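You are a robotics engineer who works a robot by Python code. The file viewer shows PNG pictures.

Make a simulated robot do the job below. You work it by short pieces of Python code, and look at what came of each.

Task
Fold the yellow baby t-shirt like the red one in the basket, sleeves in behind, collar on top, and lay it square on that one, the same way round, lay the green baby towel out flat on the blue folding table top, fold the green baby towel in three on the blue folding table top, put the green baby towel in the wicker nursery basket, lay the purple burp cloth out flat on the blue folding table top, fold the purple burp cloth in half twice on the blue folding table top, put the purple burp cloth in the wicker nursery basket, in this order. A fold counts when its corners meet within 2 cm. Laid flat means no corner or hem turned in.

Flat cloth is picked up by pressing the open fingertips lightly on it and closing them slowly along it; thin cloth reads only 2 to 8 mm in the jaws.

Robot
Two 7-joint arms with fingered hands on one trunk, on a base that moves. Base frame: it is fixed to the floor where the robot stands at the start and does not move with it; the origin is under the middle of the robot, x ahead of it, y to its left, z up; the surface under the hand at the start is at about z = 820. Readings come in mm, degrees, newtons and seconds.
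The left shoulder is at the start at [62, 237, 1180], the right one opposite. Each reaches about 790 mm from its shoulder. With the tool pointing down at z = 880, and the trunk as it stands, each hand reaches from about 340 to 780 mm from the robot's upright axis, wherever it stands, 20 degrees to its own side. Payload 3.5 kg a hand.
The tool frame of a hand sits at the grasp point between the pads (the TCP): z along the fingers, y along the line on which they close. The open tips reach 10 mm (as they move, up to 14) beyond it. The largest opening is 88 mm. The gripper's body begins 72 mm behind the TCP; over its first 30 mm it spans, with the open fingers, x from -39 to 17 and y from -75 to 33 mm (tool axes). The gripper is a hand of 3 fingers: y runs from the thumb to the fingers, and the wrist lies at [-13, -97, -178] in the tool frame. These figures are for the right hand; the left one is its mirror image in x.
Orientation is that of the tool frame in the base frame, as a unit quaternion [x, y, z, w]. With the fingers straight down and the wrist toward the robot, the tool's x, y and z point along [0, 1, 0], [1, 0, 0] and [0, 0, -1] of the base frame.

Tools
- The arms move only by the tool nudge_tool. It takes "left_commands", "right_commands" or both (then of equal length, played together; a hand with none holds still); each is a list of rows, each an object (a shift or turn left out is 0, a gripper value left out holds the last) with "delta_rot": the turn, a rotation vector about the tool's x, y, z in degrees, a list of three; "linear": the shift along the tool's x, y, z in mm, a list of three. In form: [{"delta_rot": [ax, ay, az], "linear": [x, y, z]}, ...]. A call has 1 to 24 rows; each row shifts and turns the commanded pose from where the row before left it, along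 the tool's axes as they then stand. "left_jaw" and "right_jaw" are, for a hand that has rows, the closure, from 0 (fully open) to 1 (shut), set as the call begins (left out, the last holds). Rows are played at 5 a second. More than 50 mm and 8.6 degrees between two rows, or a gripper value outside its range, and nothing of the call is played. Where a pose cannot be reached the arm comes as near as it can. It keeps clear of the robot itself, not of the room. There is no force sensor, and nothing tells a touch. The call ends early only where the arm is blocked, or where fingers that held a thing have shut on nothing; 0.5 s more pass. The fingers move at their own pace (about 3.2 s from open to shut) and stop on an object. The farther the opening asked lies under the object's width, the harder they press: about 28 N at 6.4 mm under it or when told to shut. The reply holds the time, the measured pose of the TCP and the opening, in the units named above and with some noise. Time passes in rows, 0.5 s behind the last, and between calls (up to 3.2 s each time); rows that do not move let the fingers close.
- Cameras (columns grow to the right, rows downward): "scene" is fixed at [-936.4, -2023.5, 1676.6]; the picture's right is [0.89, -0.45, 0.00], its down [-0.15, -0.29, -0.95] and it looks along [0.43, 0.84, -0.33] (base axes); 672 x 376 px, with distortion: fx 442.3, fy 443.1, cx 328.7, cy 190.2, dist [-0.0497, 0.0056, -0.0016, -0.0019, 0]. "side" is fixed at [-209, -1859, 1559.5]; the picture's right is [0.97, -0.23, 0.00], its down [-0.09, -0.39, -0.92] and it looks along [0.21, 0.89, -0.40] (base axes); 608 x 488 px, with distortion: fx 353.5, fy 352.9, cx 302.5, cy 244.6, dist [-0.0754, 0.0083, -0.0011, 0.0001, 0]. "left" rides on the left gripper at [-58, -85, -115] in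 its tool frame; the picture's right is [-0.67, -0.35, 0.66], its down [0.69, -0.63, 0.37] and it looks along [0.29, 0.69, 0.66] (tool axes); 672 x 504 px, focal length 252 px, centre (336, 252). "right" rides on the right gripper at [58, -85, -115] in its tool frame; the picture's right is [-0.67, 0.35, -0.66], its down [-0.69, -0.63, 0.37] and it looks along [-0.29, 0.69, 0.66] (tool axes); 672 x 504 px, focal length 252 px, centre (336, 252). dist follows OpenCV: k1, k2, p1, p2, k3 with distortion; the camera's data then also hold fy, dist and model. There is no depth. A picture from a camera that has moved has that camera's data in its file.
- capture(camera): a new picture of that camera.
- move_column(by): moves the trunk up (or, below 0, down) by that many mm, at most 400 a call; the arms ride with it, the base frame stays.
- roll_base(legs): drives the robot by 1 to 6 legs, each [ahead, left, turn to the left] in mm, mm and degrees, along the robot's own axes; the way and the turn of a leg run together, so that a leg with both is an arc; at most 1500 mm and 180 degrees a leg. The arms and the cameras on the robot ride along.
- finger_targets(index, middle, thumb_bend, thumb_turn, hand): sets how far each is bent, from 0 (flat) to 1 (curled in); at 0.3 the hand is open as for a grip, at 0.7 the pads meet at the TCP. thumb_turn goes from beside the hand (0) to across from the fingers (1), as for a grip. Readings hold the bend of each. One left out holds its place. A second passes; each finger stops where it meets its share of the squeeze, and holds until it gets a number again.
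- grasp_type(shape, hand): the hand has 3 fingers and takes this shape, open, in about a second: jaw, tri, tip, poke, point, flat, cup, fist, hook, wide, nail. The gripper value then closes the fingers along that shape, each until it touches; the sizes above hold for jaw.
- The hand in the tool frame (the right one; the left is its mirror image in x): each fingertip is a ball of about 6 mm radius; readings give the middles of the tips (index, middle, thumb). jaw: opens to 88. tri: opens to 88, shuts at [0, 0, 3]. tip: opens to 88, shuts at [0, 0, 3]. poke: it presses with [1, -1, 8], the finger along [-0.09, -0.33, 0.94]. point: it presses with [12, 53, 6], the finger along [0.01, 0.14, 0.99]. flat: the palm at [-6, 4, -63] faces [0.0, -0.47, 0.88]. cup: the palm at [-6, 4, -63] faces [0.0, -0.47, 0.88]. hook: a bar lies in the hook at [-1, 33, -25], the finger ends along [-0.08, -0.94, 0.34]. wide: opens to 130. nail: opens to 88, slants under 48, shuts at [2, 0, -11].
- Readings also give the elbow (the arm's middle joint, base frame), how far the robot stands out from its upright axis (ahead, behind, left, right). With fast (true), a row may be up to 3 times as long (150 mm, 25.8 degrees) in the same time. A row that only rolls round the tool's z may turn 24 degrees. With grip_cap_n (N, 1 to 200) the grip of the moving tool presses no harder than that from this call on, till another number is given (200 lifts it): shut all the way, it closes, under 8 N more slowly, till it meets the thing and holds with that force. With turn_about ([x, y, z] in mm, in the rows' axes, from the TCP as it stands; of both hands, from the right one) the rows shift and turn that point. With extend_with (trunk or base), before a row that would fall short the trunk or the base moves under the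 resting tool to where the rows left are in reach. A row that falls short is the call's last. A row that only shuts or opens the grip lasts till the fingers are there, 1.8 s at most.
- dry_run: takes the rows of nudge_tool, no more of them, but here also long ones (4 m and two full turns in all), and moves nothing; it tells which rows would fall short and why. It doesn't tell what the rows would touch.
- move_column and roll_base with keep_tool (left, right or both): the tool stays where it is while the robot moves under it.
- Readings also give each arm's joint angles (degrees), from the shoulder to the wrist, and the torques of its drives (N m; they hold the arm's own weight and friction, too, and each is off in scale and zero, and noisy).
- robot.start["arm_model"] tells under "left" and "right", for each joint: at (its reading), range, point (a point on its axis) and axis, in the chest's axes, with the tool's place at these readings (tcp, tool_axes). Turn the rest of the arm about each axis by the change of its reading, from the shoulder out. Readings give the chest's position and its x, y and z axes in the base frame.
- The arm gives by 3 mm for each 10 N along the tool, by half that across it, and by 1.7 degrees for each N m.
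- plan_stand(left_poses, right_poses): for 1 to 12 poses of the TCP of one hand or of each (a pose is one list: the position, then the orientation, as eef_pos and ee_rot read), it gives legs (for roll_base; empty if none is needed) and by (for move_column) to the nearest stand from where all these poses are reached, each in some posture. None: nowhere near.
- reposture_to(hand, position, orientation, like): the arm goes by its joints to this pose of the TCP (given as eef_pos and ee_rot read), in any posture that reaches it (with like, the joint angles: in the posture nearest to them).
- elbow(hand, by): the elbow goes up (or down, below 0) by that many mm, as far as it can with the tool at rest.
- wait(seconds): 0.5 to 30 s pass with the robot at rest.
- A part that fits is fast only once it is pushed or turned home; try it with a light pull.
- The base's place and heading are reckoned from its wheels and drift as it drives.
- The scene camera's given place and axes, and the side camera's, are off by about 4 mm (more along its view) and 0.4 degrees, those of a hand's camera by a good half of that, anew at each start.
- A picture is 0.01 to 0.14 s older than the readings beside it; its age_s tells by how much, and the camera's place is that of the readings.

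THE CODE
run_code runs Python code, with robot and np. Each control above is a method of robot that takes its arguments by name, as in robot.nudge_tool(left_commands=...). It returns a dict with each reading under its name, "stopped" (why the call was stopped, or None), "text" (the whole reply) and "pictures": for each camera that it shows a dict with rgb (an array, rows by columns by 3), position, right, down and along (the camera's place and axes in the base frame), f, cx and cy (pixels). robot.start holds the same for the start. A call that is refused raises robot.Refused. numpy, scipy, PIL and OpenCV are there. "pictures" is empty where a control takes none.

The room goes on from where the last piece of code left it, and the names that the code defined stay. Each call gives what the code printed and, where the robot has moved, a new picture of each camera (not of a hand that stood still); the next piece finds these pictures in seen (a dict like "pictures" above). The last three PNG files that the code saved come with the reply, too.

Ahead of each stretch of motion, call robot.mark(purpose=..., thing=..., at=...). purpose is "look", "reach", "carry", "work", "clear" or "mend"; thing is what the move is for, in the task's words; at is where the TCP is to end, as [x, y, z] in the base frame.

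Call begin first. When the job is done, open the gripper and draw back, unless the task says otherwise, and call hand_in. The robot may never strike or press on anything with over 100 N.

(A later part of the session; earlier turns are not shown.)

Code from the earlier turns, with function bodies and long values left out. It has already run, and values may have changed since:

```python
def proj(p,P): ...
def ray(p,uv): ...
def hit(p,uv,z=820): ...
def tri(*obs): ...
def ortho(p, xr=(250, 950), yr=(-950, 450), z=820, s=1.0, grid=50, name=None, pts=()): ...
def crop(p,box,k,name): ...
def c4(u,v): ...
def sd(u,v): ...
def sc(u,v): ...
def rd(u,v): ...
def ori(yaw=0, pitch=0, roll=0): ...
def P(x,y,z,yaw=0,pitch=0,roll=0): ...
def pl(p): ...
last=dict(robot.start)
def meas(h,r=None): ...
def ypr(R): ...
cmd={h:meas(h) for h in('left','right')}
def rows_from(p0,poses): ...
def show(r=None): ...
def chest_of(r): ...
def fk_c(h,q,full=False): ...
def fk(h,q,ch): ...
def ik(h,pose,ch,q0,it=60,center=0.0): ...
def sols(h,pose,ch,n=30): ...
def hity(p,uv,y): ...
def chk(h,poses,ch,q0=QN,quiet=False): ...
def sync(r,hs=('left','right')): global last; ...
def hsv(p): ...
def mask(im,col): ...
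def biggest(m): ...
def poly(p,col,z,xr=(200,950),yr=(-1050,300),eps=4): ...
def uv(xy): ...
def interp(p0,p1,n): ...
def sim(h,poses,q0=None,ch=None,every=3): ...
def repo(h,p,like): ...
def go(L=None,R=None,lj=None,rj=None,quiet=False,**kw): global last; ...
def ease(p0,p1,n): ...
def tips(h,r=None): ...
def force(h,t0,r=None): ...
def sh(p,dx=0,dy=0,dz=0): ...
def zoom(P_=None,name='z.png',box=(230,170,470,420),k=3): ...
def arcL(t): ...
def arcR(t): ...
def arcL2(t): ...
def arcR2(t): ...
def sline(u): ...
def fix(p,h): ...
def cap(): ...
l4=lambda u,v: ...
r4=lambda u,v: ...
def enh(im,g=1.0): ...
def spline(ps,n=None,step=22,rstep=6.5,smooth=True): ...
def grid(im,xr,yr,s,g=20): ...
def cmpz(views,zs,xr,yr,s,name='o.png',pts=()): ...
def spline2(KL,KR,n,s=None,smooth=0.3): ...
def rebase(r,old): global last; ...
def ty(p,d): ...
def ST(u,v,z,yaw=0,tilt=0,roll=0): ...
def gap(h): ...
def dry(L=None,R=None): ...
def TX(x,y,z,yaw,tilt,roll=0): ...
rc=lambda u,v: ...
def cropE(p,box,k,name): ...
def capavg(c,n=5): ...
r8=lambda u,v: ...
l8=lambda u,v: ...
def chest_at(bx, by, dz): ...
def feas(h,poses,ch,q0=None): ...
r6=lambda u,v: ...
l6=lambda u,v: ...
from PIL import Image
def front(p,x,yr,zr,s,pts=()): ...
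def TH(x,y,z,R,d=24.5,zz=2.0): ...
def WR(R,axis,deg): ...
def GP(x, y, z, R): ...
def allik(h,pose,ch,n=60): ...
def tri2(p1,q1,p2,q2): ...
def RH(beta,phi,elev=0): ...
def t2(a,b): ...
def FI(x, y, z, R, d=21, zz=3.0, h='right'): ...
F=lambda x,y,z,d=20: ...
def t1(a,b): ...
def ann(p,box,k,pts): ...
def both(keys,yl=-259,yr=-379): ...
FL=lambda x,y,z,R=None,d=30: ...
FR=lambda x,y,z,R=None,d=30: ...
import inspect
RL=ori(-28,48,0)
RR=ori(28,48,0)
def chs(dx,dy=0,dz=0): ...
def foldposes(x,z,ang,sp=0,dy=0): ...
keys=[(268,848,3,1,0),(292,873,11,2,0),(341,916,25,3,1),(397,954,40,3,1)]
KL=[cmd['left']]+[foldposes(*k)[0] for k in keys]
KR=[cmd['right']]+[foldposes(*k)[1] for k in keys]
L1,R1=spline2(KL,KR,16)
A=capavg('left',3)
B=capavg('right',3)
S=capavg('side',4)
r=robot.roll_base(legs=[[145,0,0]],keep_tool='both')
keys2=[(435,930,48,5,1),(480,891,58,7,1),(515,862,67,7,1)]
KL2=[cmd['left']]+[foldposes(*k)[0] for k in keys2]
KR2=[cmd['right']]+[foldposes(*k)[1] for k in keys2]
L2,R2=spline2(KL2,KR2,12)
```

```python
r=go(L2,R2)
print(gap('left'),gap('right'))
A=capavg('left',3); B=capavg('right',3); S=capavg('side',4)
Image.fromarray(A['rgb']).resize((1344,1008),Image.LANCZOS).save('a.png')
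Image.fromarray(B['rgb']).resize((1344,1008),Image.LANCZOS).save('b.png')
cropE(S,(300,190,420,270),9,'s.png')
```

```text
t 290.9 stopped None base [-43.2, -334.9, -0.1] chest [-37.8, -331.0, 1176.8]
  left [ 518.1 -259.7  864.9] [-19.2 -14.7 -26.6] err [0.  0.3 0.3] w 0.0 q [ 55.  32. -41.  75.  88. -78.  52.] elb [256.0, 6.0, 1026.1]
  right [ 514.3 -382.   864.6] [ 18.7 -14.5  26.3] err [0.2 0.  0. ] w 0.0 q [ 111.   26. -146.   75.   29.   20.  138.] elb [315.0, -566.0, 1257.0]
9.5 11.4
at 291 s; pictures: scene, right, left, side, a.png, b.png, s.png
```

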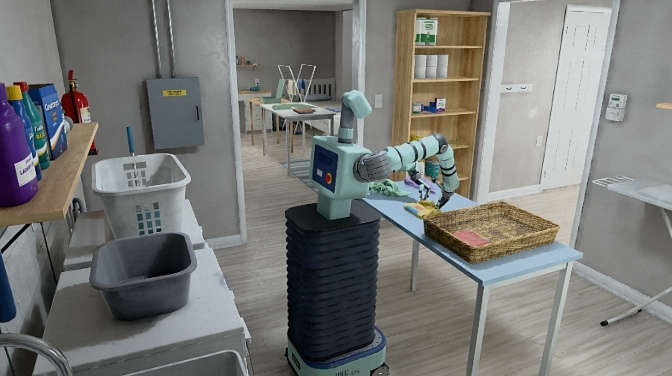

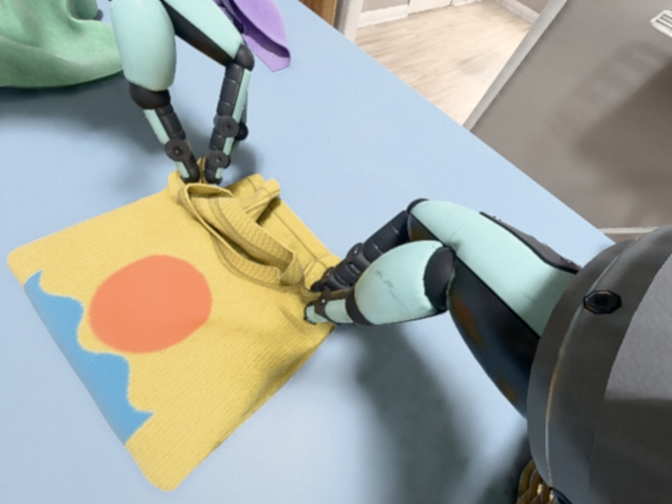

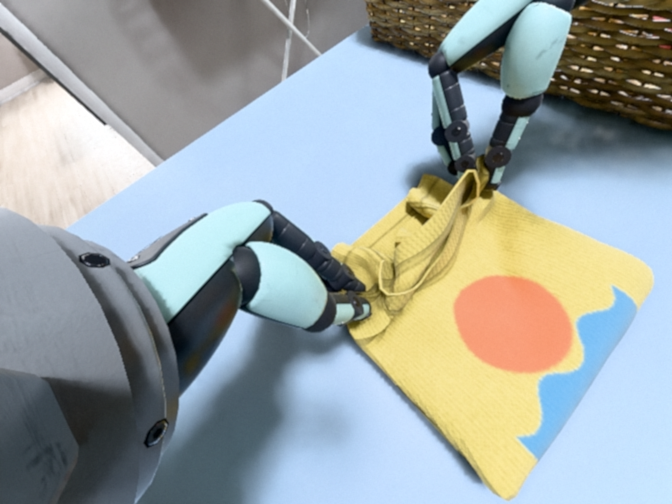

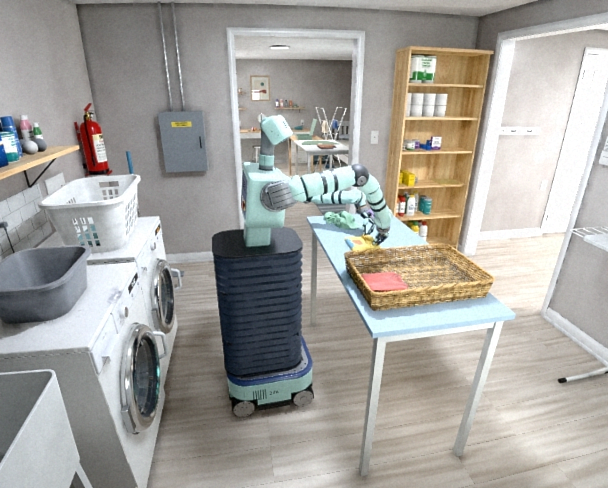

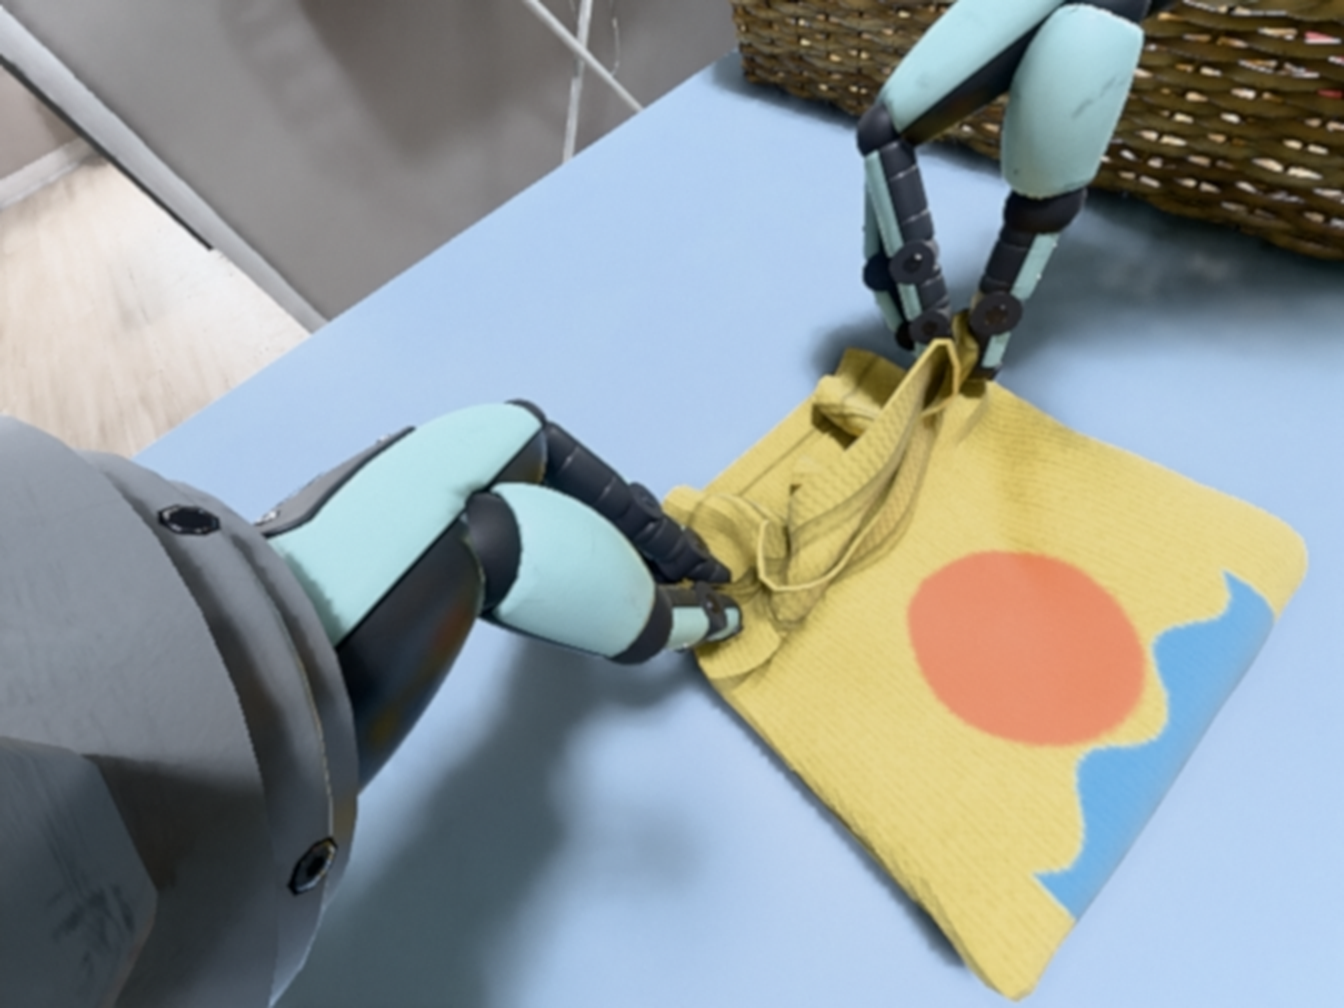

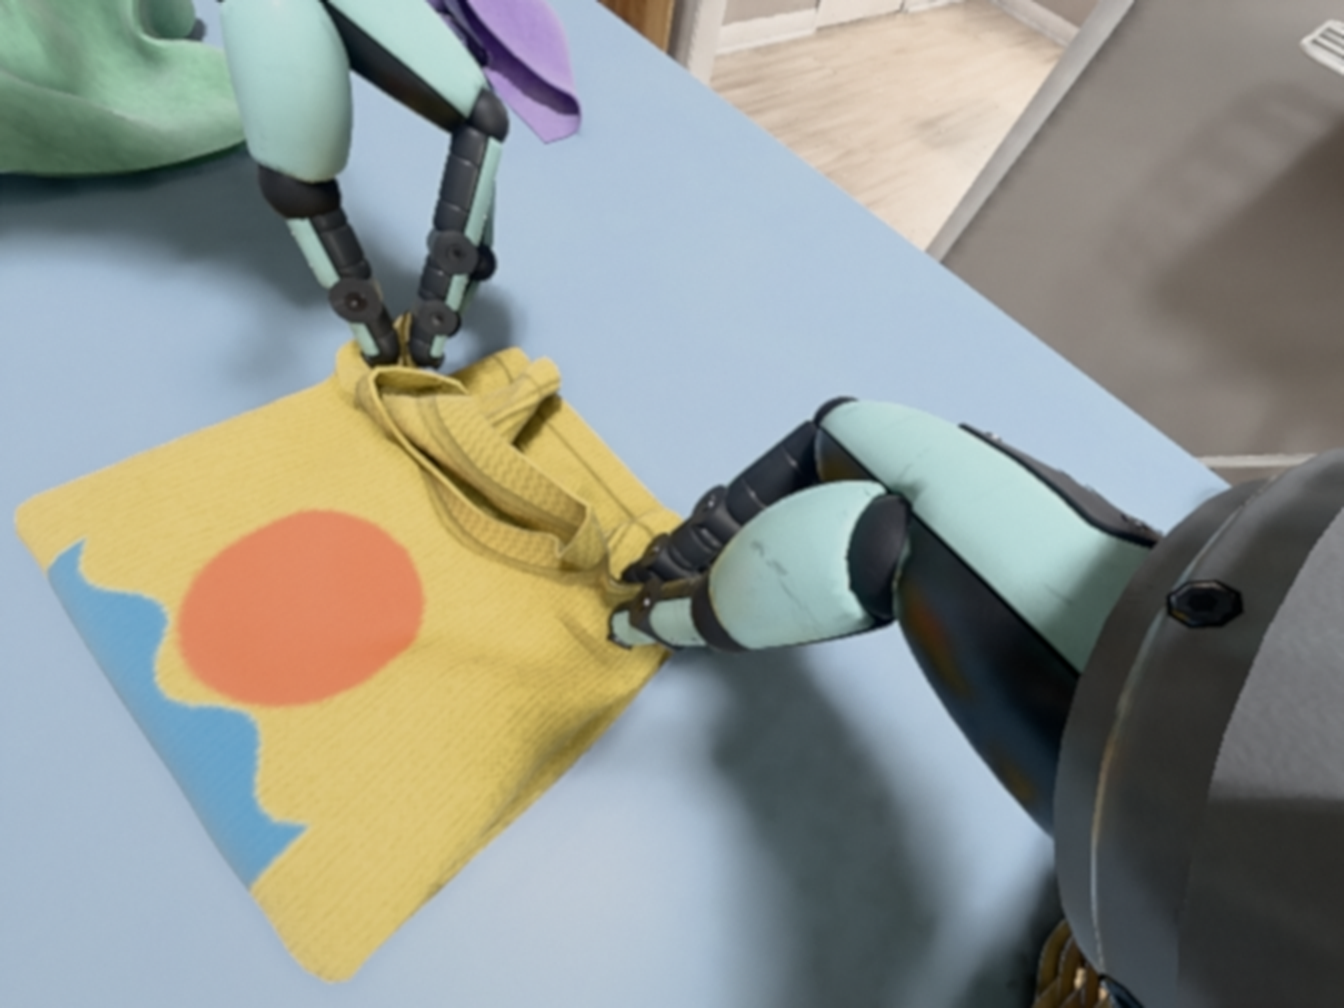

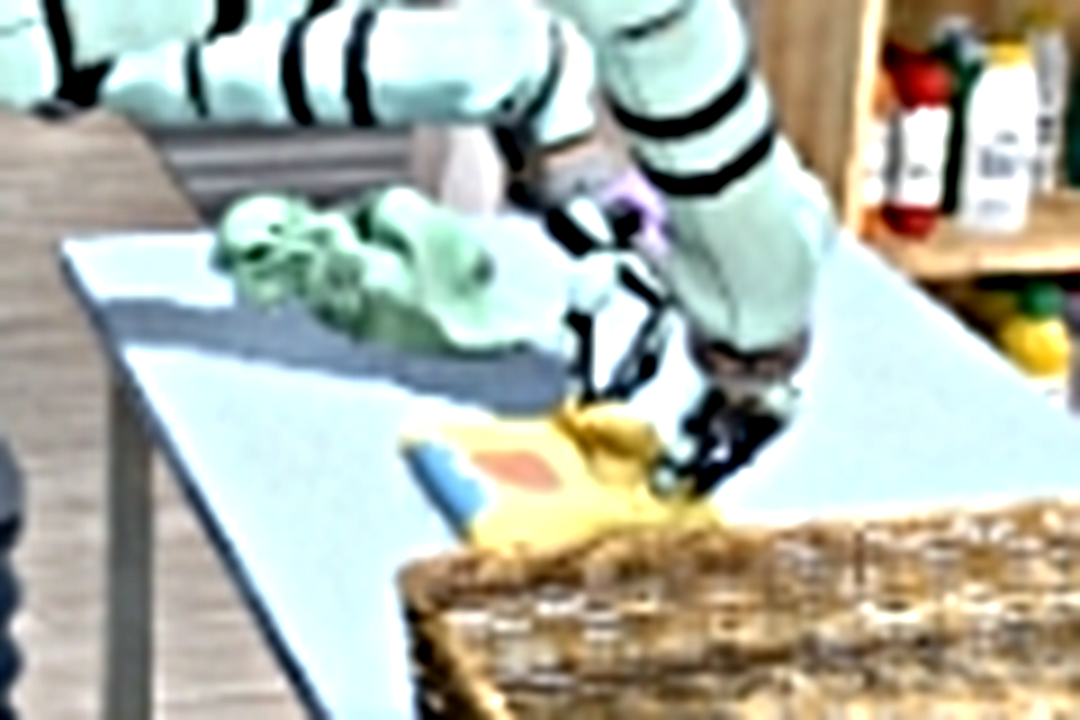

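```python
print('hemL',t2((675,488),(515,348)),'hemR',t2((852,350),(675,513)))
print('foldL',t2((1018,998),(18,512)),'foldR',t2((1305,555),(335,980)))
print('waveL',t2((1035,873),(84,540)),'waveR',t2((1226,571),(306,827)))
print('collarR',t2((943,341),(562,545)),'collarL',t2((768,582),(372,372)))
print('standing seam',t2((822,380),(600,520)), t2((715,490),(552,362)))
for z in (826,832):
  print(z,hit(A,np.array([852,350])/2,z).round(0),hit(B,np.array([515,348])/2,z).round(0))
ia=ortho(A,(370,600),(-420,-220),836,4,0); ib=ortho(B,(370,600),(-420,-220),836,4,0)
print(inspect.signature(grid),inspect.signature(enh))
Image.fromarray(np.hstack([grid(ia,(370,600),(-420,-220),4),grid(ib,(370,600),(-420,-220),4)])).save('o.png')
cropE(A,(320,150,520,360),5,'a.png'); cropE(B,(150,140,360,340),5,'b.png')
```

```text
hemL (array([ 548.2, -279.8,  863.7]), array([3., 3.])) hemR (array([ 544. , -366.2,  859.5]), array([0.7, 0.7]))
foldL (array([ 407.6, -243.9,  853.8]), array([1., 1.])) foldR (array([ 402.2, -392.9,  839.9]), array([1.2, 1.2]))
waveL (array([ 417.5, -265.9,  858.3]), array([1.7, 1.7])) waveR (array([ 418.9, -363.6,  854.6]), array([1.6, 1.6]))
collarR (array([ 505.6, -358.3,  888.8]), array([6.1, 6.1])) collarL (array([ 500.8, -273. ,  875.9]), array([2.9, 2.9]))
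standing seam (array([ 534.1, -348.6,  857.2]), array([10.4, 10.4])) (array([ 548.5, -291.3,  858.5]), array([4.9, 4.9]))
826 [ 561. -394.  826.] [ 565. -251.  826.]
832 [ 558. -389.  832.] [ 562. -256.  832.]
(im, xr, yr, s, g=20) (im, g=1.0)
at 291 s; pictures: o.png, a.png, b.png
```

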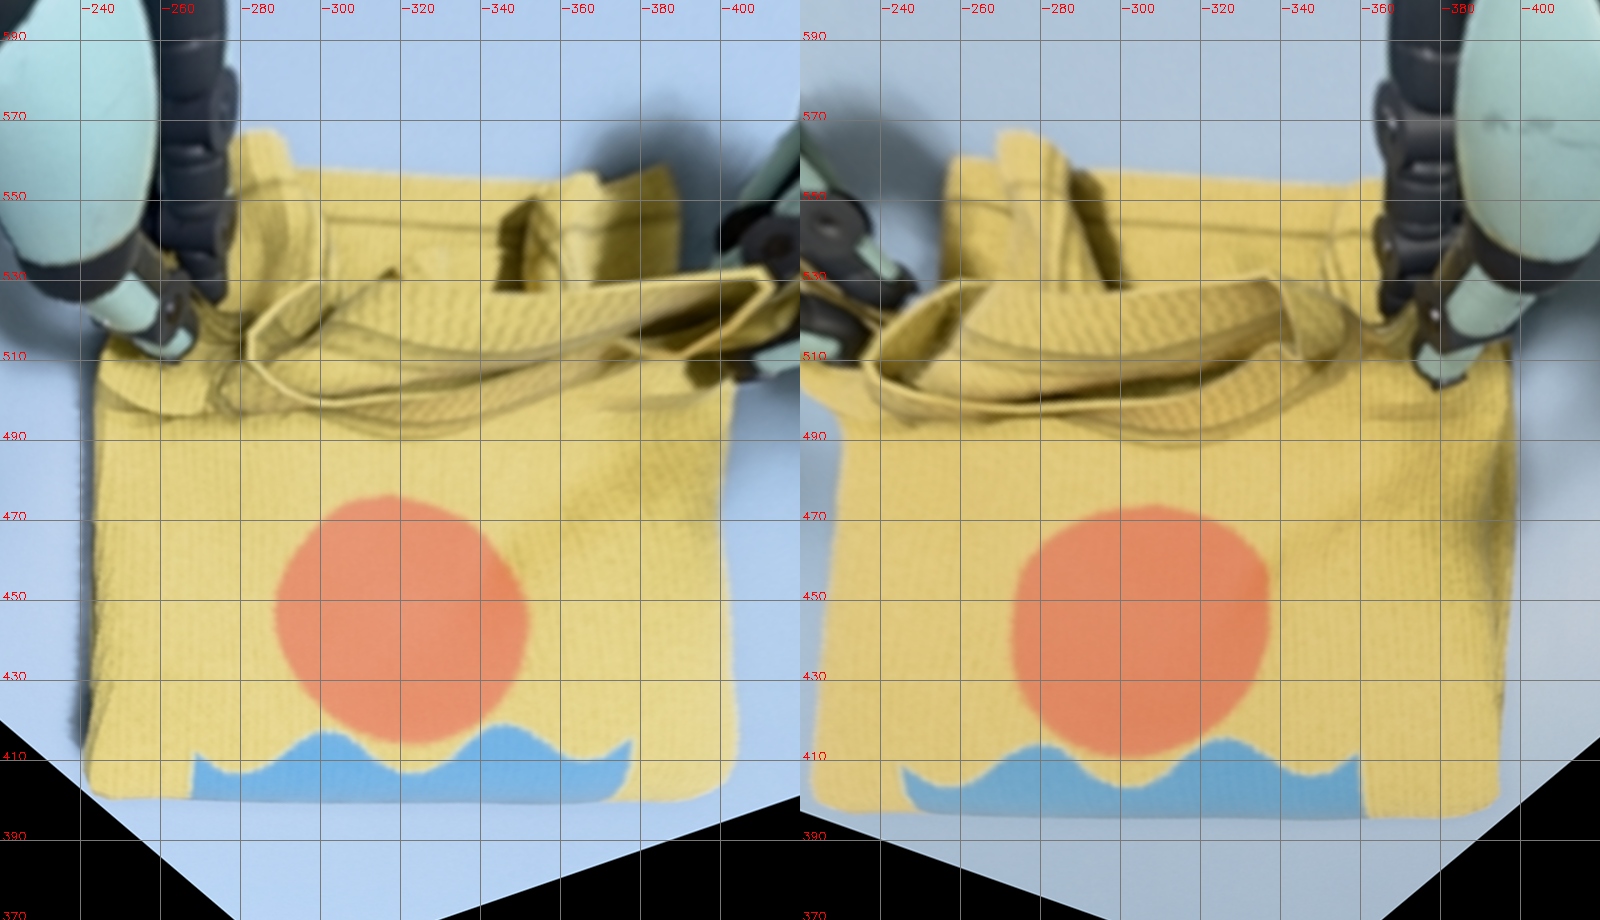

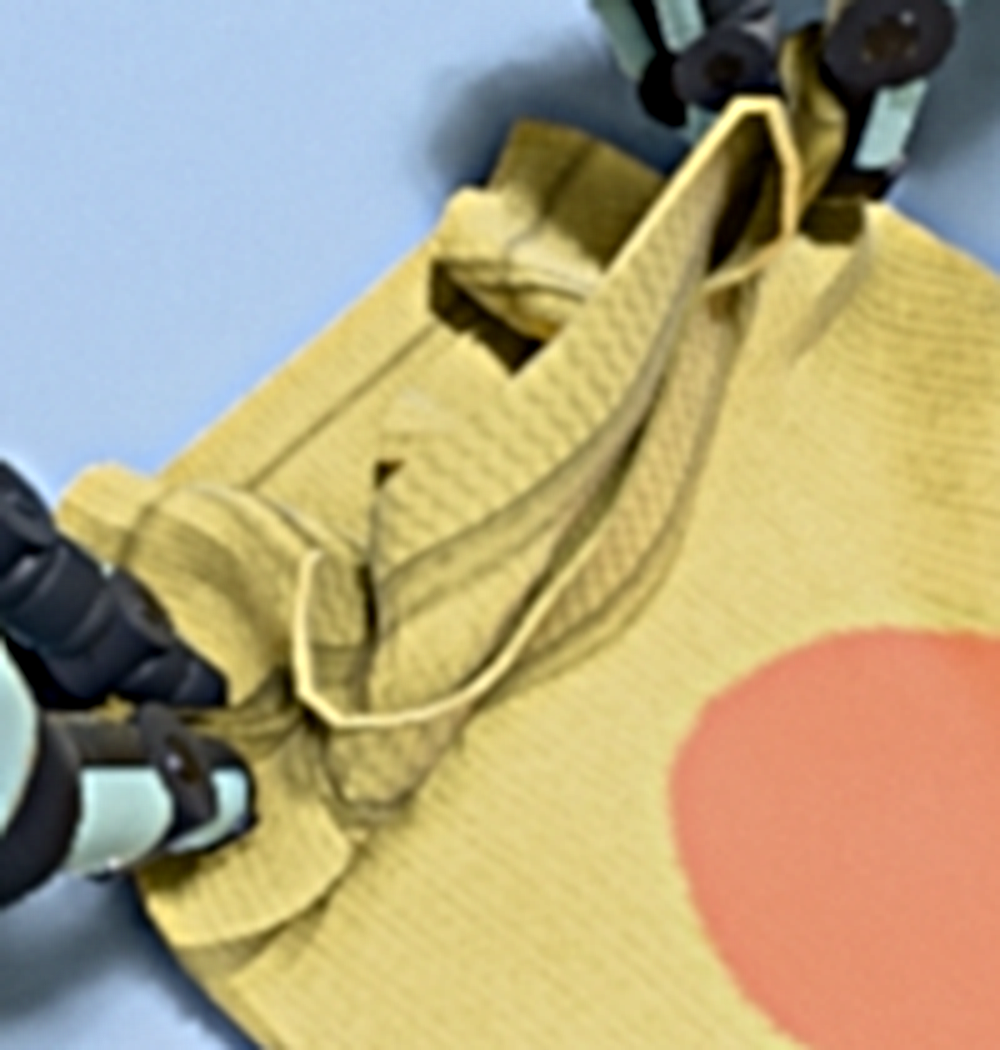

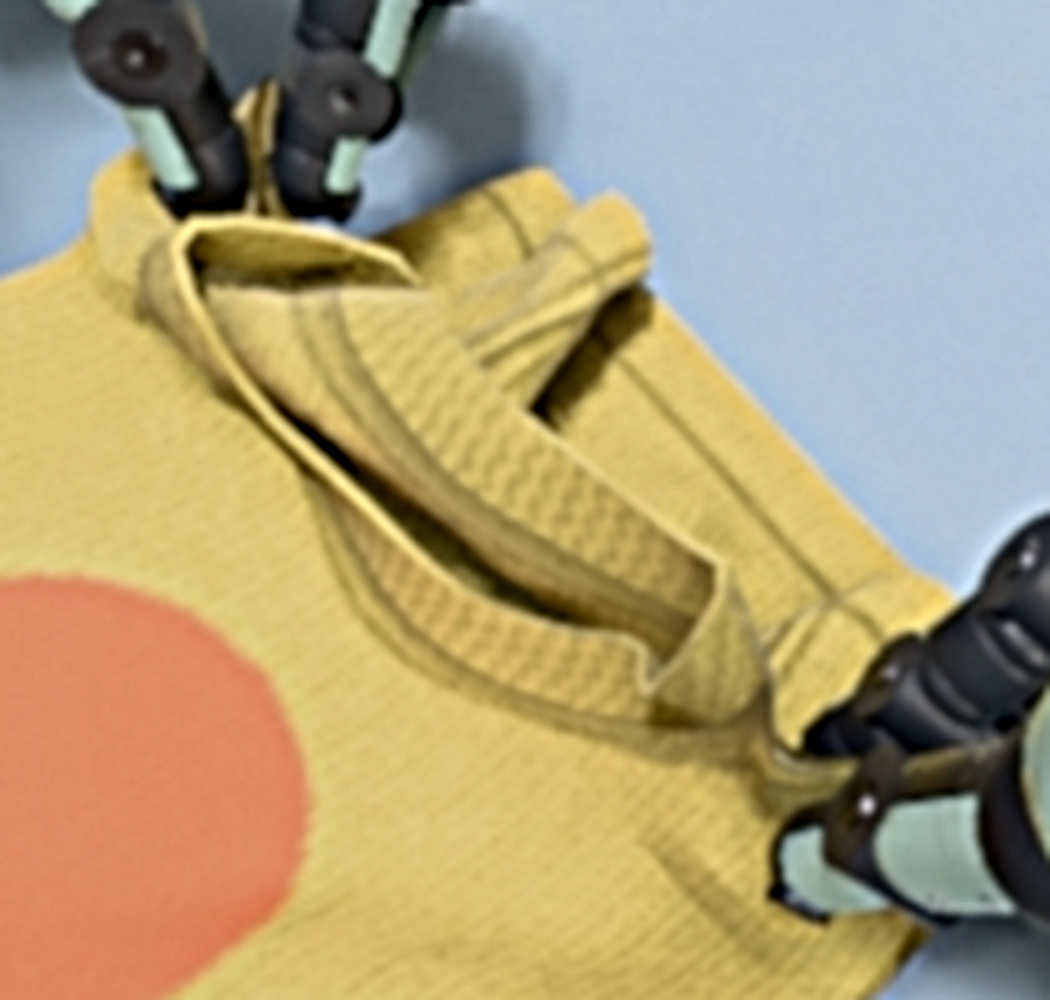

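```python
eL,eR=foldposes(537,852,76,8,0)
L3=spline([cmd['left'],eL],5); R3=spline([cmd['right'],eR],5)
oL=sh(eL,10,0,3); oR=sh(eR,10,0,3)
pL=sh(oL,16,1,3); pR=sh(oR,16,-1,3)
uL=(pL[0]+np.array([4,4,30.]),WR(pL[1],[0,1,0],-12)); uR=(pR[0]+np.array([4,-4,30.]),WR(pR[1],[0,1,0],-12))
L4=interp(eL,oL,4)+interp(oL,pL,3)+interp(pL,uL,3); R4=interp(eR,oR,4)+interp(oR,pR,3)+interp(pR,uR,3)
sim('left',L3+L4,every=4); sim('right',R3+R4,every=4); dry(L3+L4,R3+R4)
```

```text
left [ 536.6 -260.   856.1] [-19.8 -21.7 -29.1] q [ 62.  26. -40.  57.  96. -82.  46.] e 0 a 0 elb [ 279.  -30. 1042.]
   left [ 548.  -260.   856.6] [-20.  -23.2 -29.7] q [ 65.  23. -40.  48.  98. -83.  42.] e 0 a 0 elb [ 288.  -47. 1052.]
   left [ 566.5 -259.   860.4] [-20.  -23.2 -29.7] q [ 69.  20. -39.  37.  99. -83.  36.] e 0 a 0 elb [ 299.  -72. 1069.]
   left [ 570.5 -255.   890.4] [-18.7 -11.8 -25.5] q [ 63.  28. -40.  60.  91. -76.  42.] e 0 a 0 elb [ 283.  -21. 1054.]
   right [ 532.6 -383.7  856.1] [ 19.8 -21.7  29.1] q [ 104.   22. -145.   57.    8.   39.  152.] e 0 a 0 elb [ 323. -556. 1214.]
   right [ 544.  -384.   856.6] [ 20.  -23.2  29.7] q [ 102.   20. -145.   49.    4.   46.  153.] e 0 a 0 elb [ 323. -551. 1197.]
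   right [ 562.5 -385.   860.4] [ 20.  -23.2  29.7] q [  98.   18. -145.   38.   -0.   54.  153.] e 0 a 0 elb [ 322. -544. 1174.]
   right [ 566.5 -389.   890.4] [ 18.7 -11.8  25.5] q [ 107.   27. -140.   60.    5.   29.  152.] e 0 a 0 elb [ 320. -573. 1235.]
every row is in reach
left fingertips at the last pose, as now bent (base frame): [[571.0, -262.0, 890.0], [571.0, -249.0, 883.0], [561.0, -255.0, 890.0]]
right fingertips at the last pose, as now bent (base frame): [[567.0, -382.0, 888.0], [568.0, -391.0, 883.0], [556.0, -389.0, 888.0]]
at 291 s; pictures: scene, side
```

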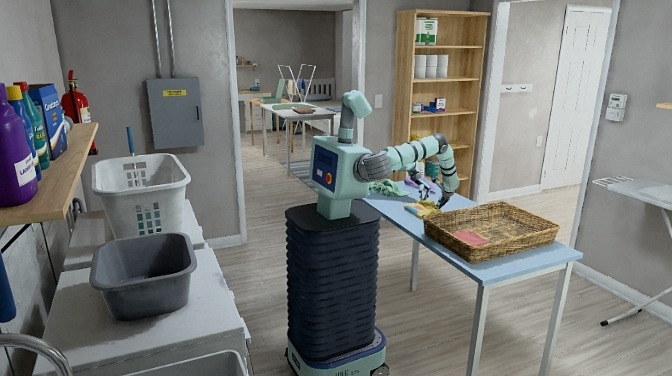

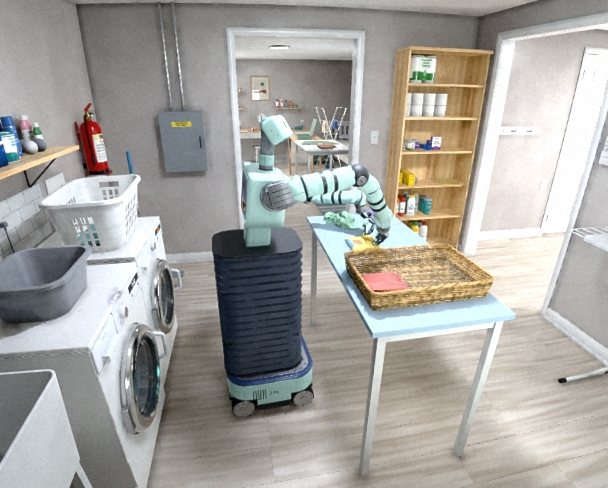

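```python
r=go(L3,R3)
print(gap('left'),gap('right'))
A=capavg('left',3); B=capavg('right',3)
ia=ortho(A,(390,610),(-420,-220),845,4,0); ib=ortho(B,(390,610),(-420,-220),845,4,0)
Image.fromarray(np.hstack([grid(ia,(390,610),(-420,-220),4),grid(ib,(390,610),(-420,-220),4)])).save('o.png')
cropE(A,(320,150,520,360),5,'a.png'); cropE(B,(150,140,360,340),5,'b.png')
```

```text
t 292.4 stopped None base [-43.2, -334.9, -0.1] chest [-37.2, -331.2, 1177.2]
  left [ 541.5 -260.1  854.2] [-20.  -23.1 -29.9] err [ 1.  -0.1 -0.2] w 0.0 q [ 63.  25. -40.  54.  98. -84.  45.] elb [281.0, -37.0, 1046.0]
  right [ 536.1 -384.   854.2] [ 20.2 -23.   29.8] err [-0.4  0.  -0.2] w 0.0 q [ 104.   21. -147.   55.    8.   42.  151.] elb [321.0, -553.0, 1210.0]
9.5 11.4
at 292 s; pictures: scene, right, left, side, o.png, a.png, b.png
```

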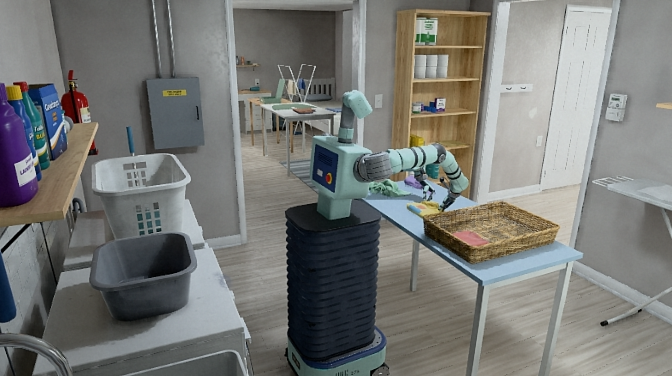

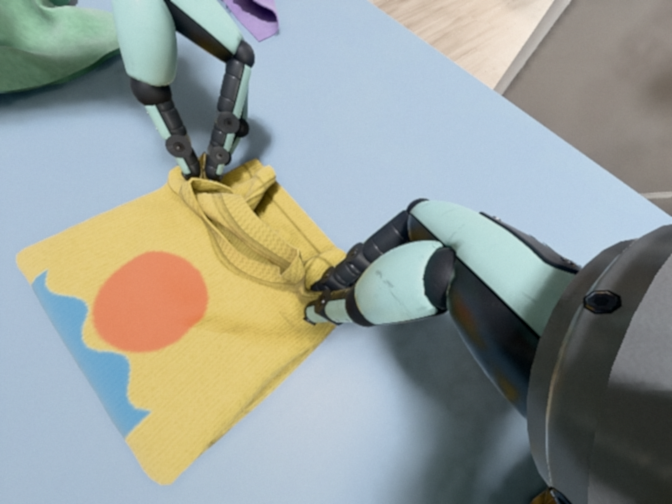

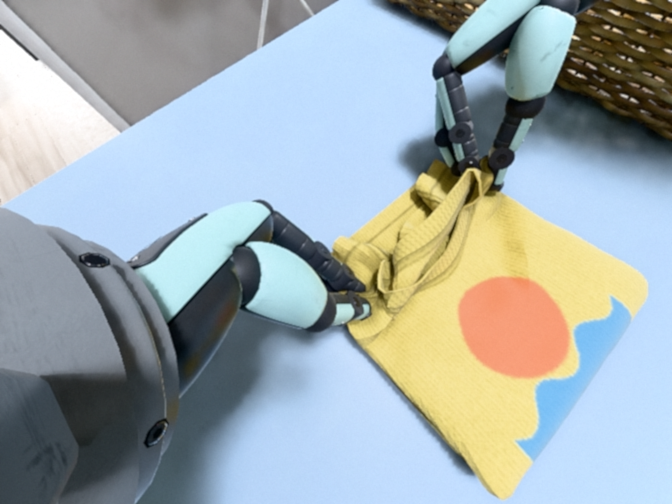

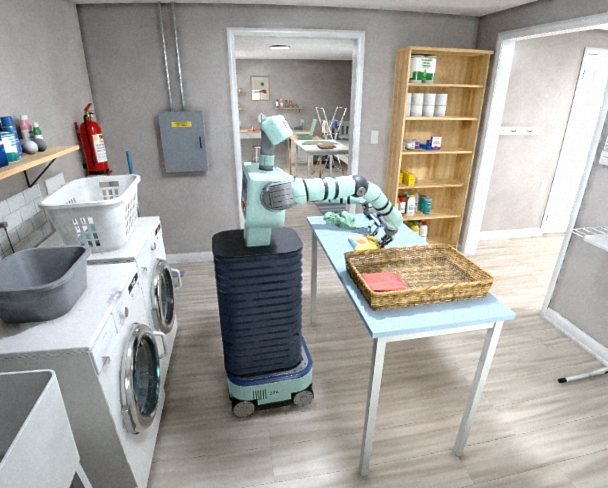

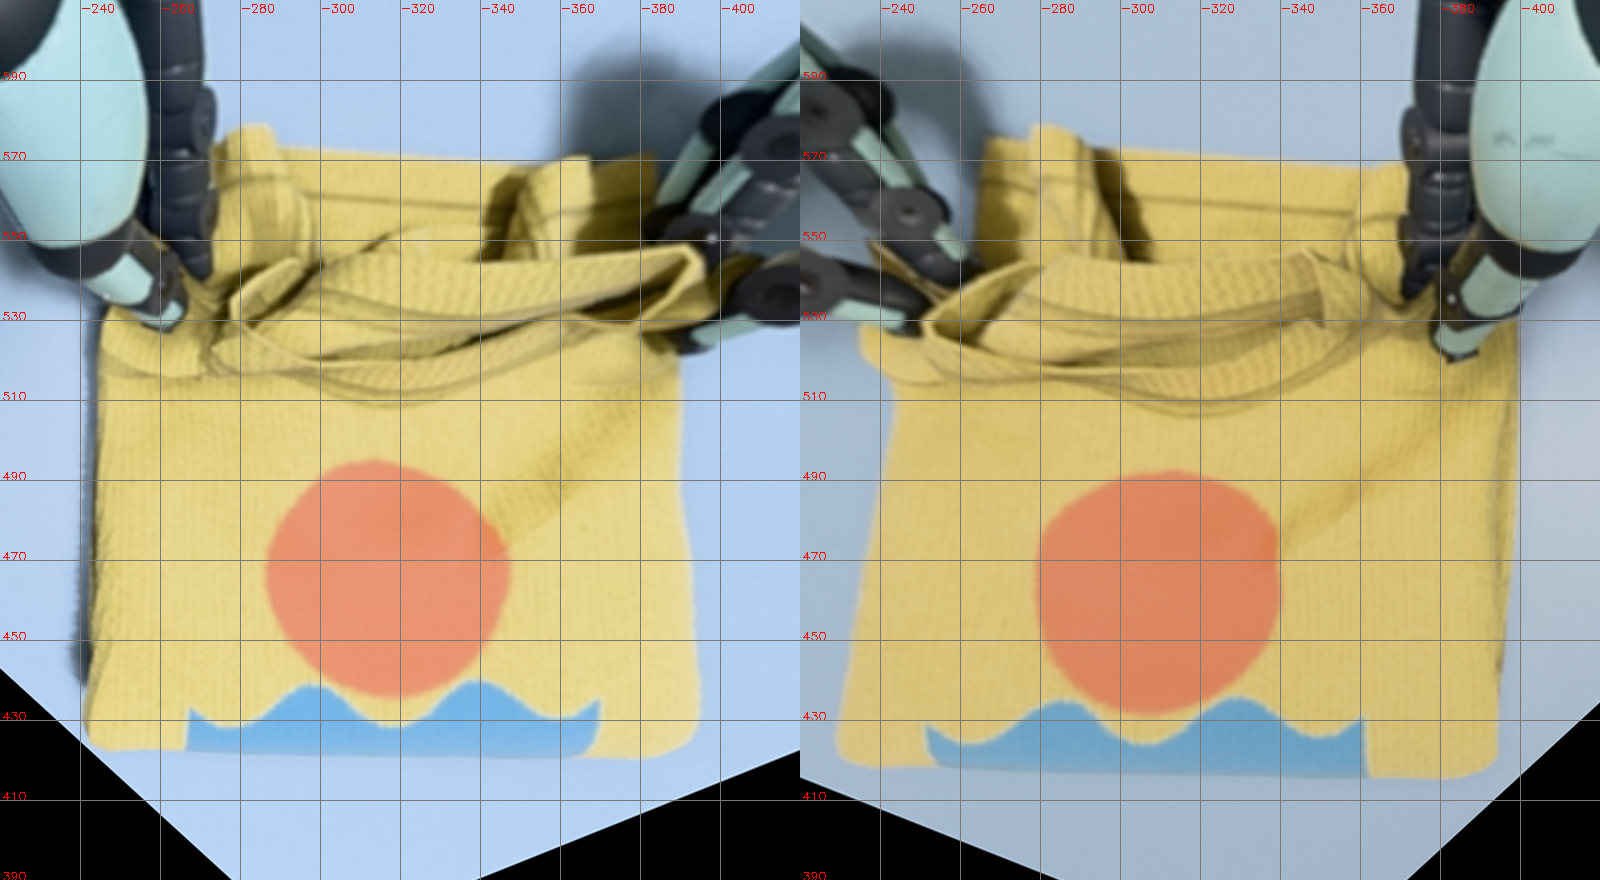

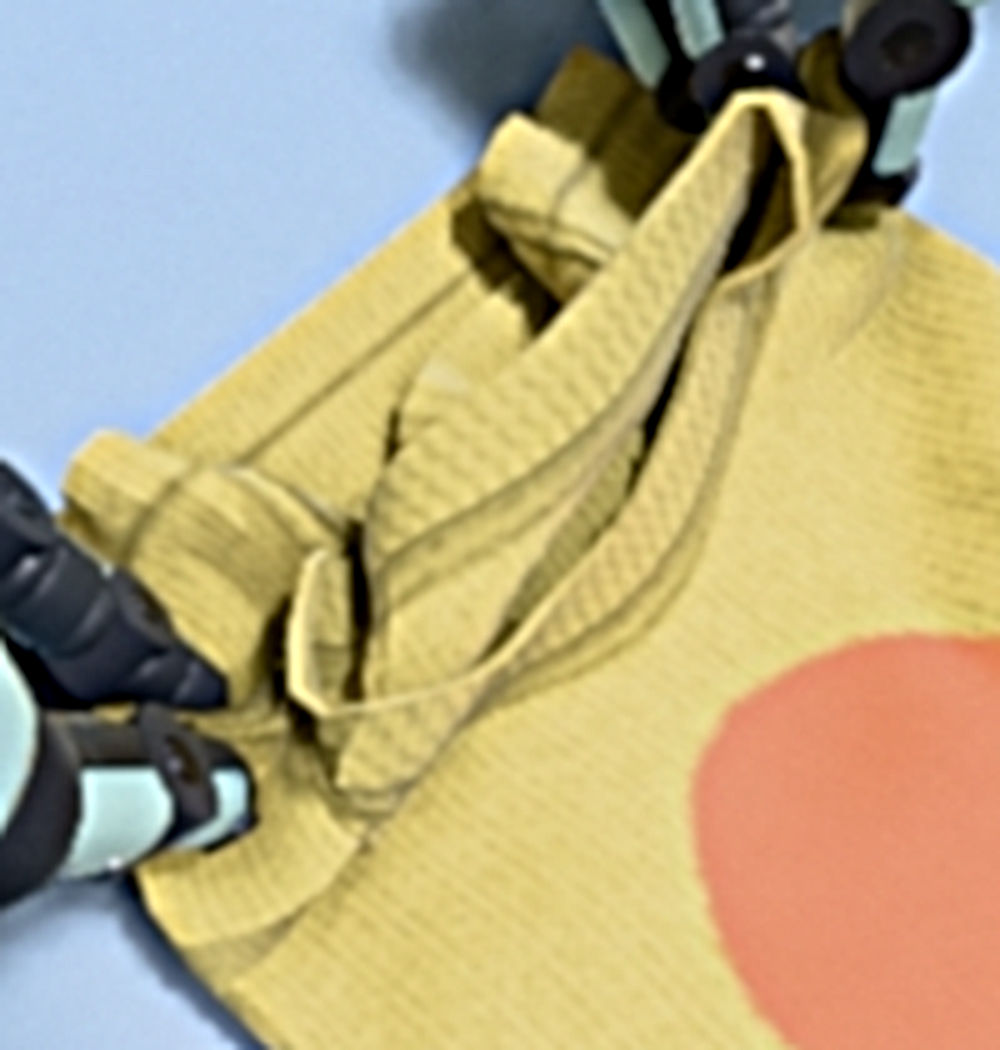

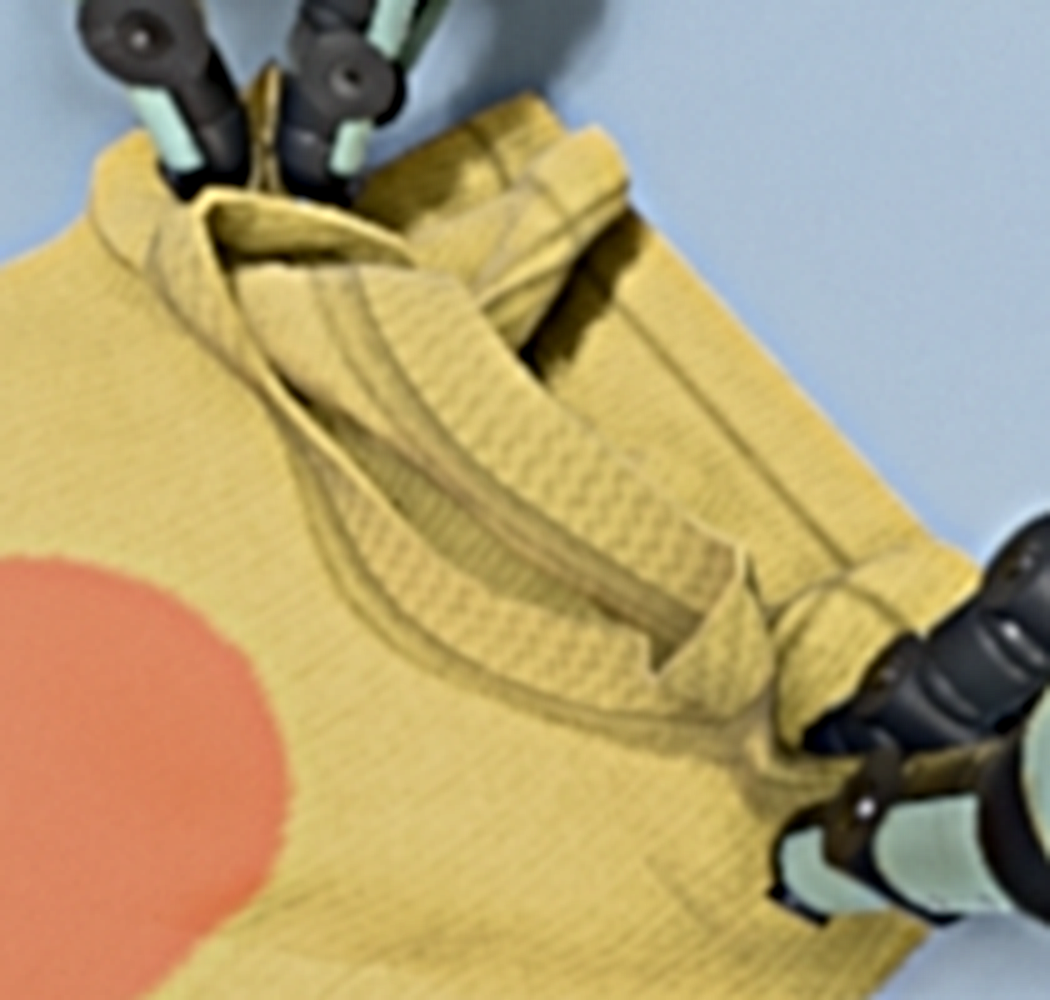

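```python
robot.mark(purpose='mend',thing='yellow baby t-shirt, move the fold so the shoulders reach the hem',at=[563,-260,857])
keys=[(526,885,70,8,0),(508,922,64,8,0),(495,949,60,8,0)]
KL2=[cmd['left']]+[foldposes(*k)[0] for k in keys]; KR2=[cmd['right']]+[foldposes(*k)[1] for k in keys]
L2,R2=spline2(KL2,KR2,9)
dry(L2,R2)
r=go(L2,R2)
print(gap('left'),gap('right'))
A=capavg('left',3); B=capavg('right',3); S=capavg('side',4)
Image.fromarray(A['rgb']).resize((1344,1008),Image.LANCZOS).save('a.png')
Image.fromarray(B['rgb']).resize((1344,1008),Image.LANCZOS).save('b.png')
cropE(S,(300,190,420,270),9,'s.png')
```

```text
every row is in reach
left fingertips at the last pose, as now bent (base frame): [[498.0, -266.0, 951.0], [499.0, -254.0, 945.0], [489.0, -259.0, 951.0]]
right fingertips at the last pose, as now bent (base frame): [[494.0, -377.0, 950.0], [495.0, -386.0, 945.0], [484.0, -384.0, 949.0]]
t 294.7 stopped None base [-43.2, -334.9, -0.1] chest [-38.2, -331.1, 1177.1]
  left [ 497.8 -259.7  951.5] [-18.3  -8.  -24.2] err [ 0.   0.3 -0.2] w 0.0 q [ 57.  40. -39.  94.  88. -83.  66.] elb [255.0, 42.0, 1055.0]
  right [ 493.9 -383.5  951.9] [18.5 -8.2 24.1] err [0.1 0.5 0.2] w 0.0 q [ 123.   37. -141.   94.   16.    8.  151.] elb [287.0, -603.0, 1333.0]
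9.5 11.4
at 295 s; pictures: scene, right, left, side, a.png, b.png, s.png
```

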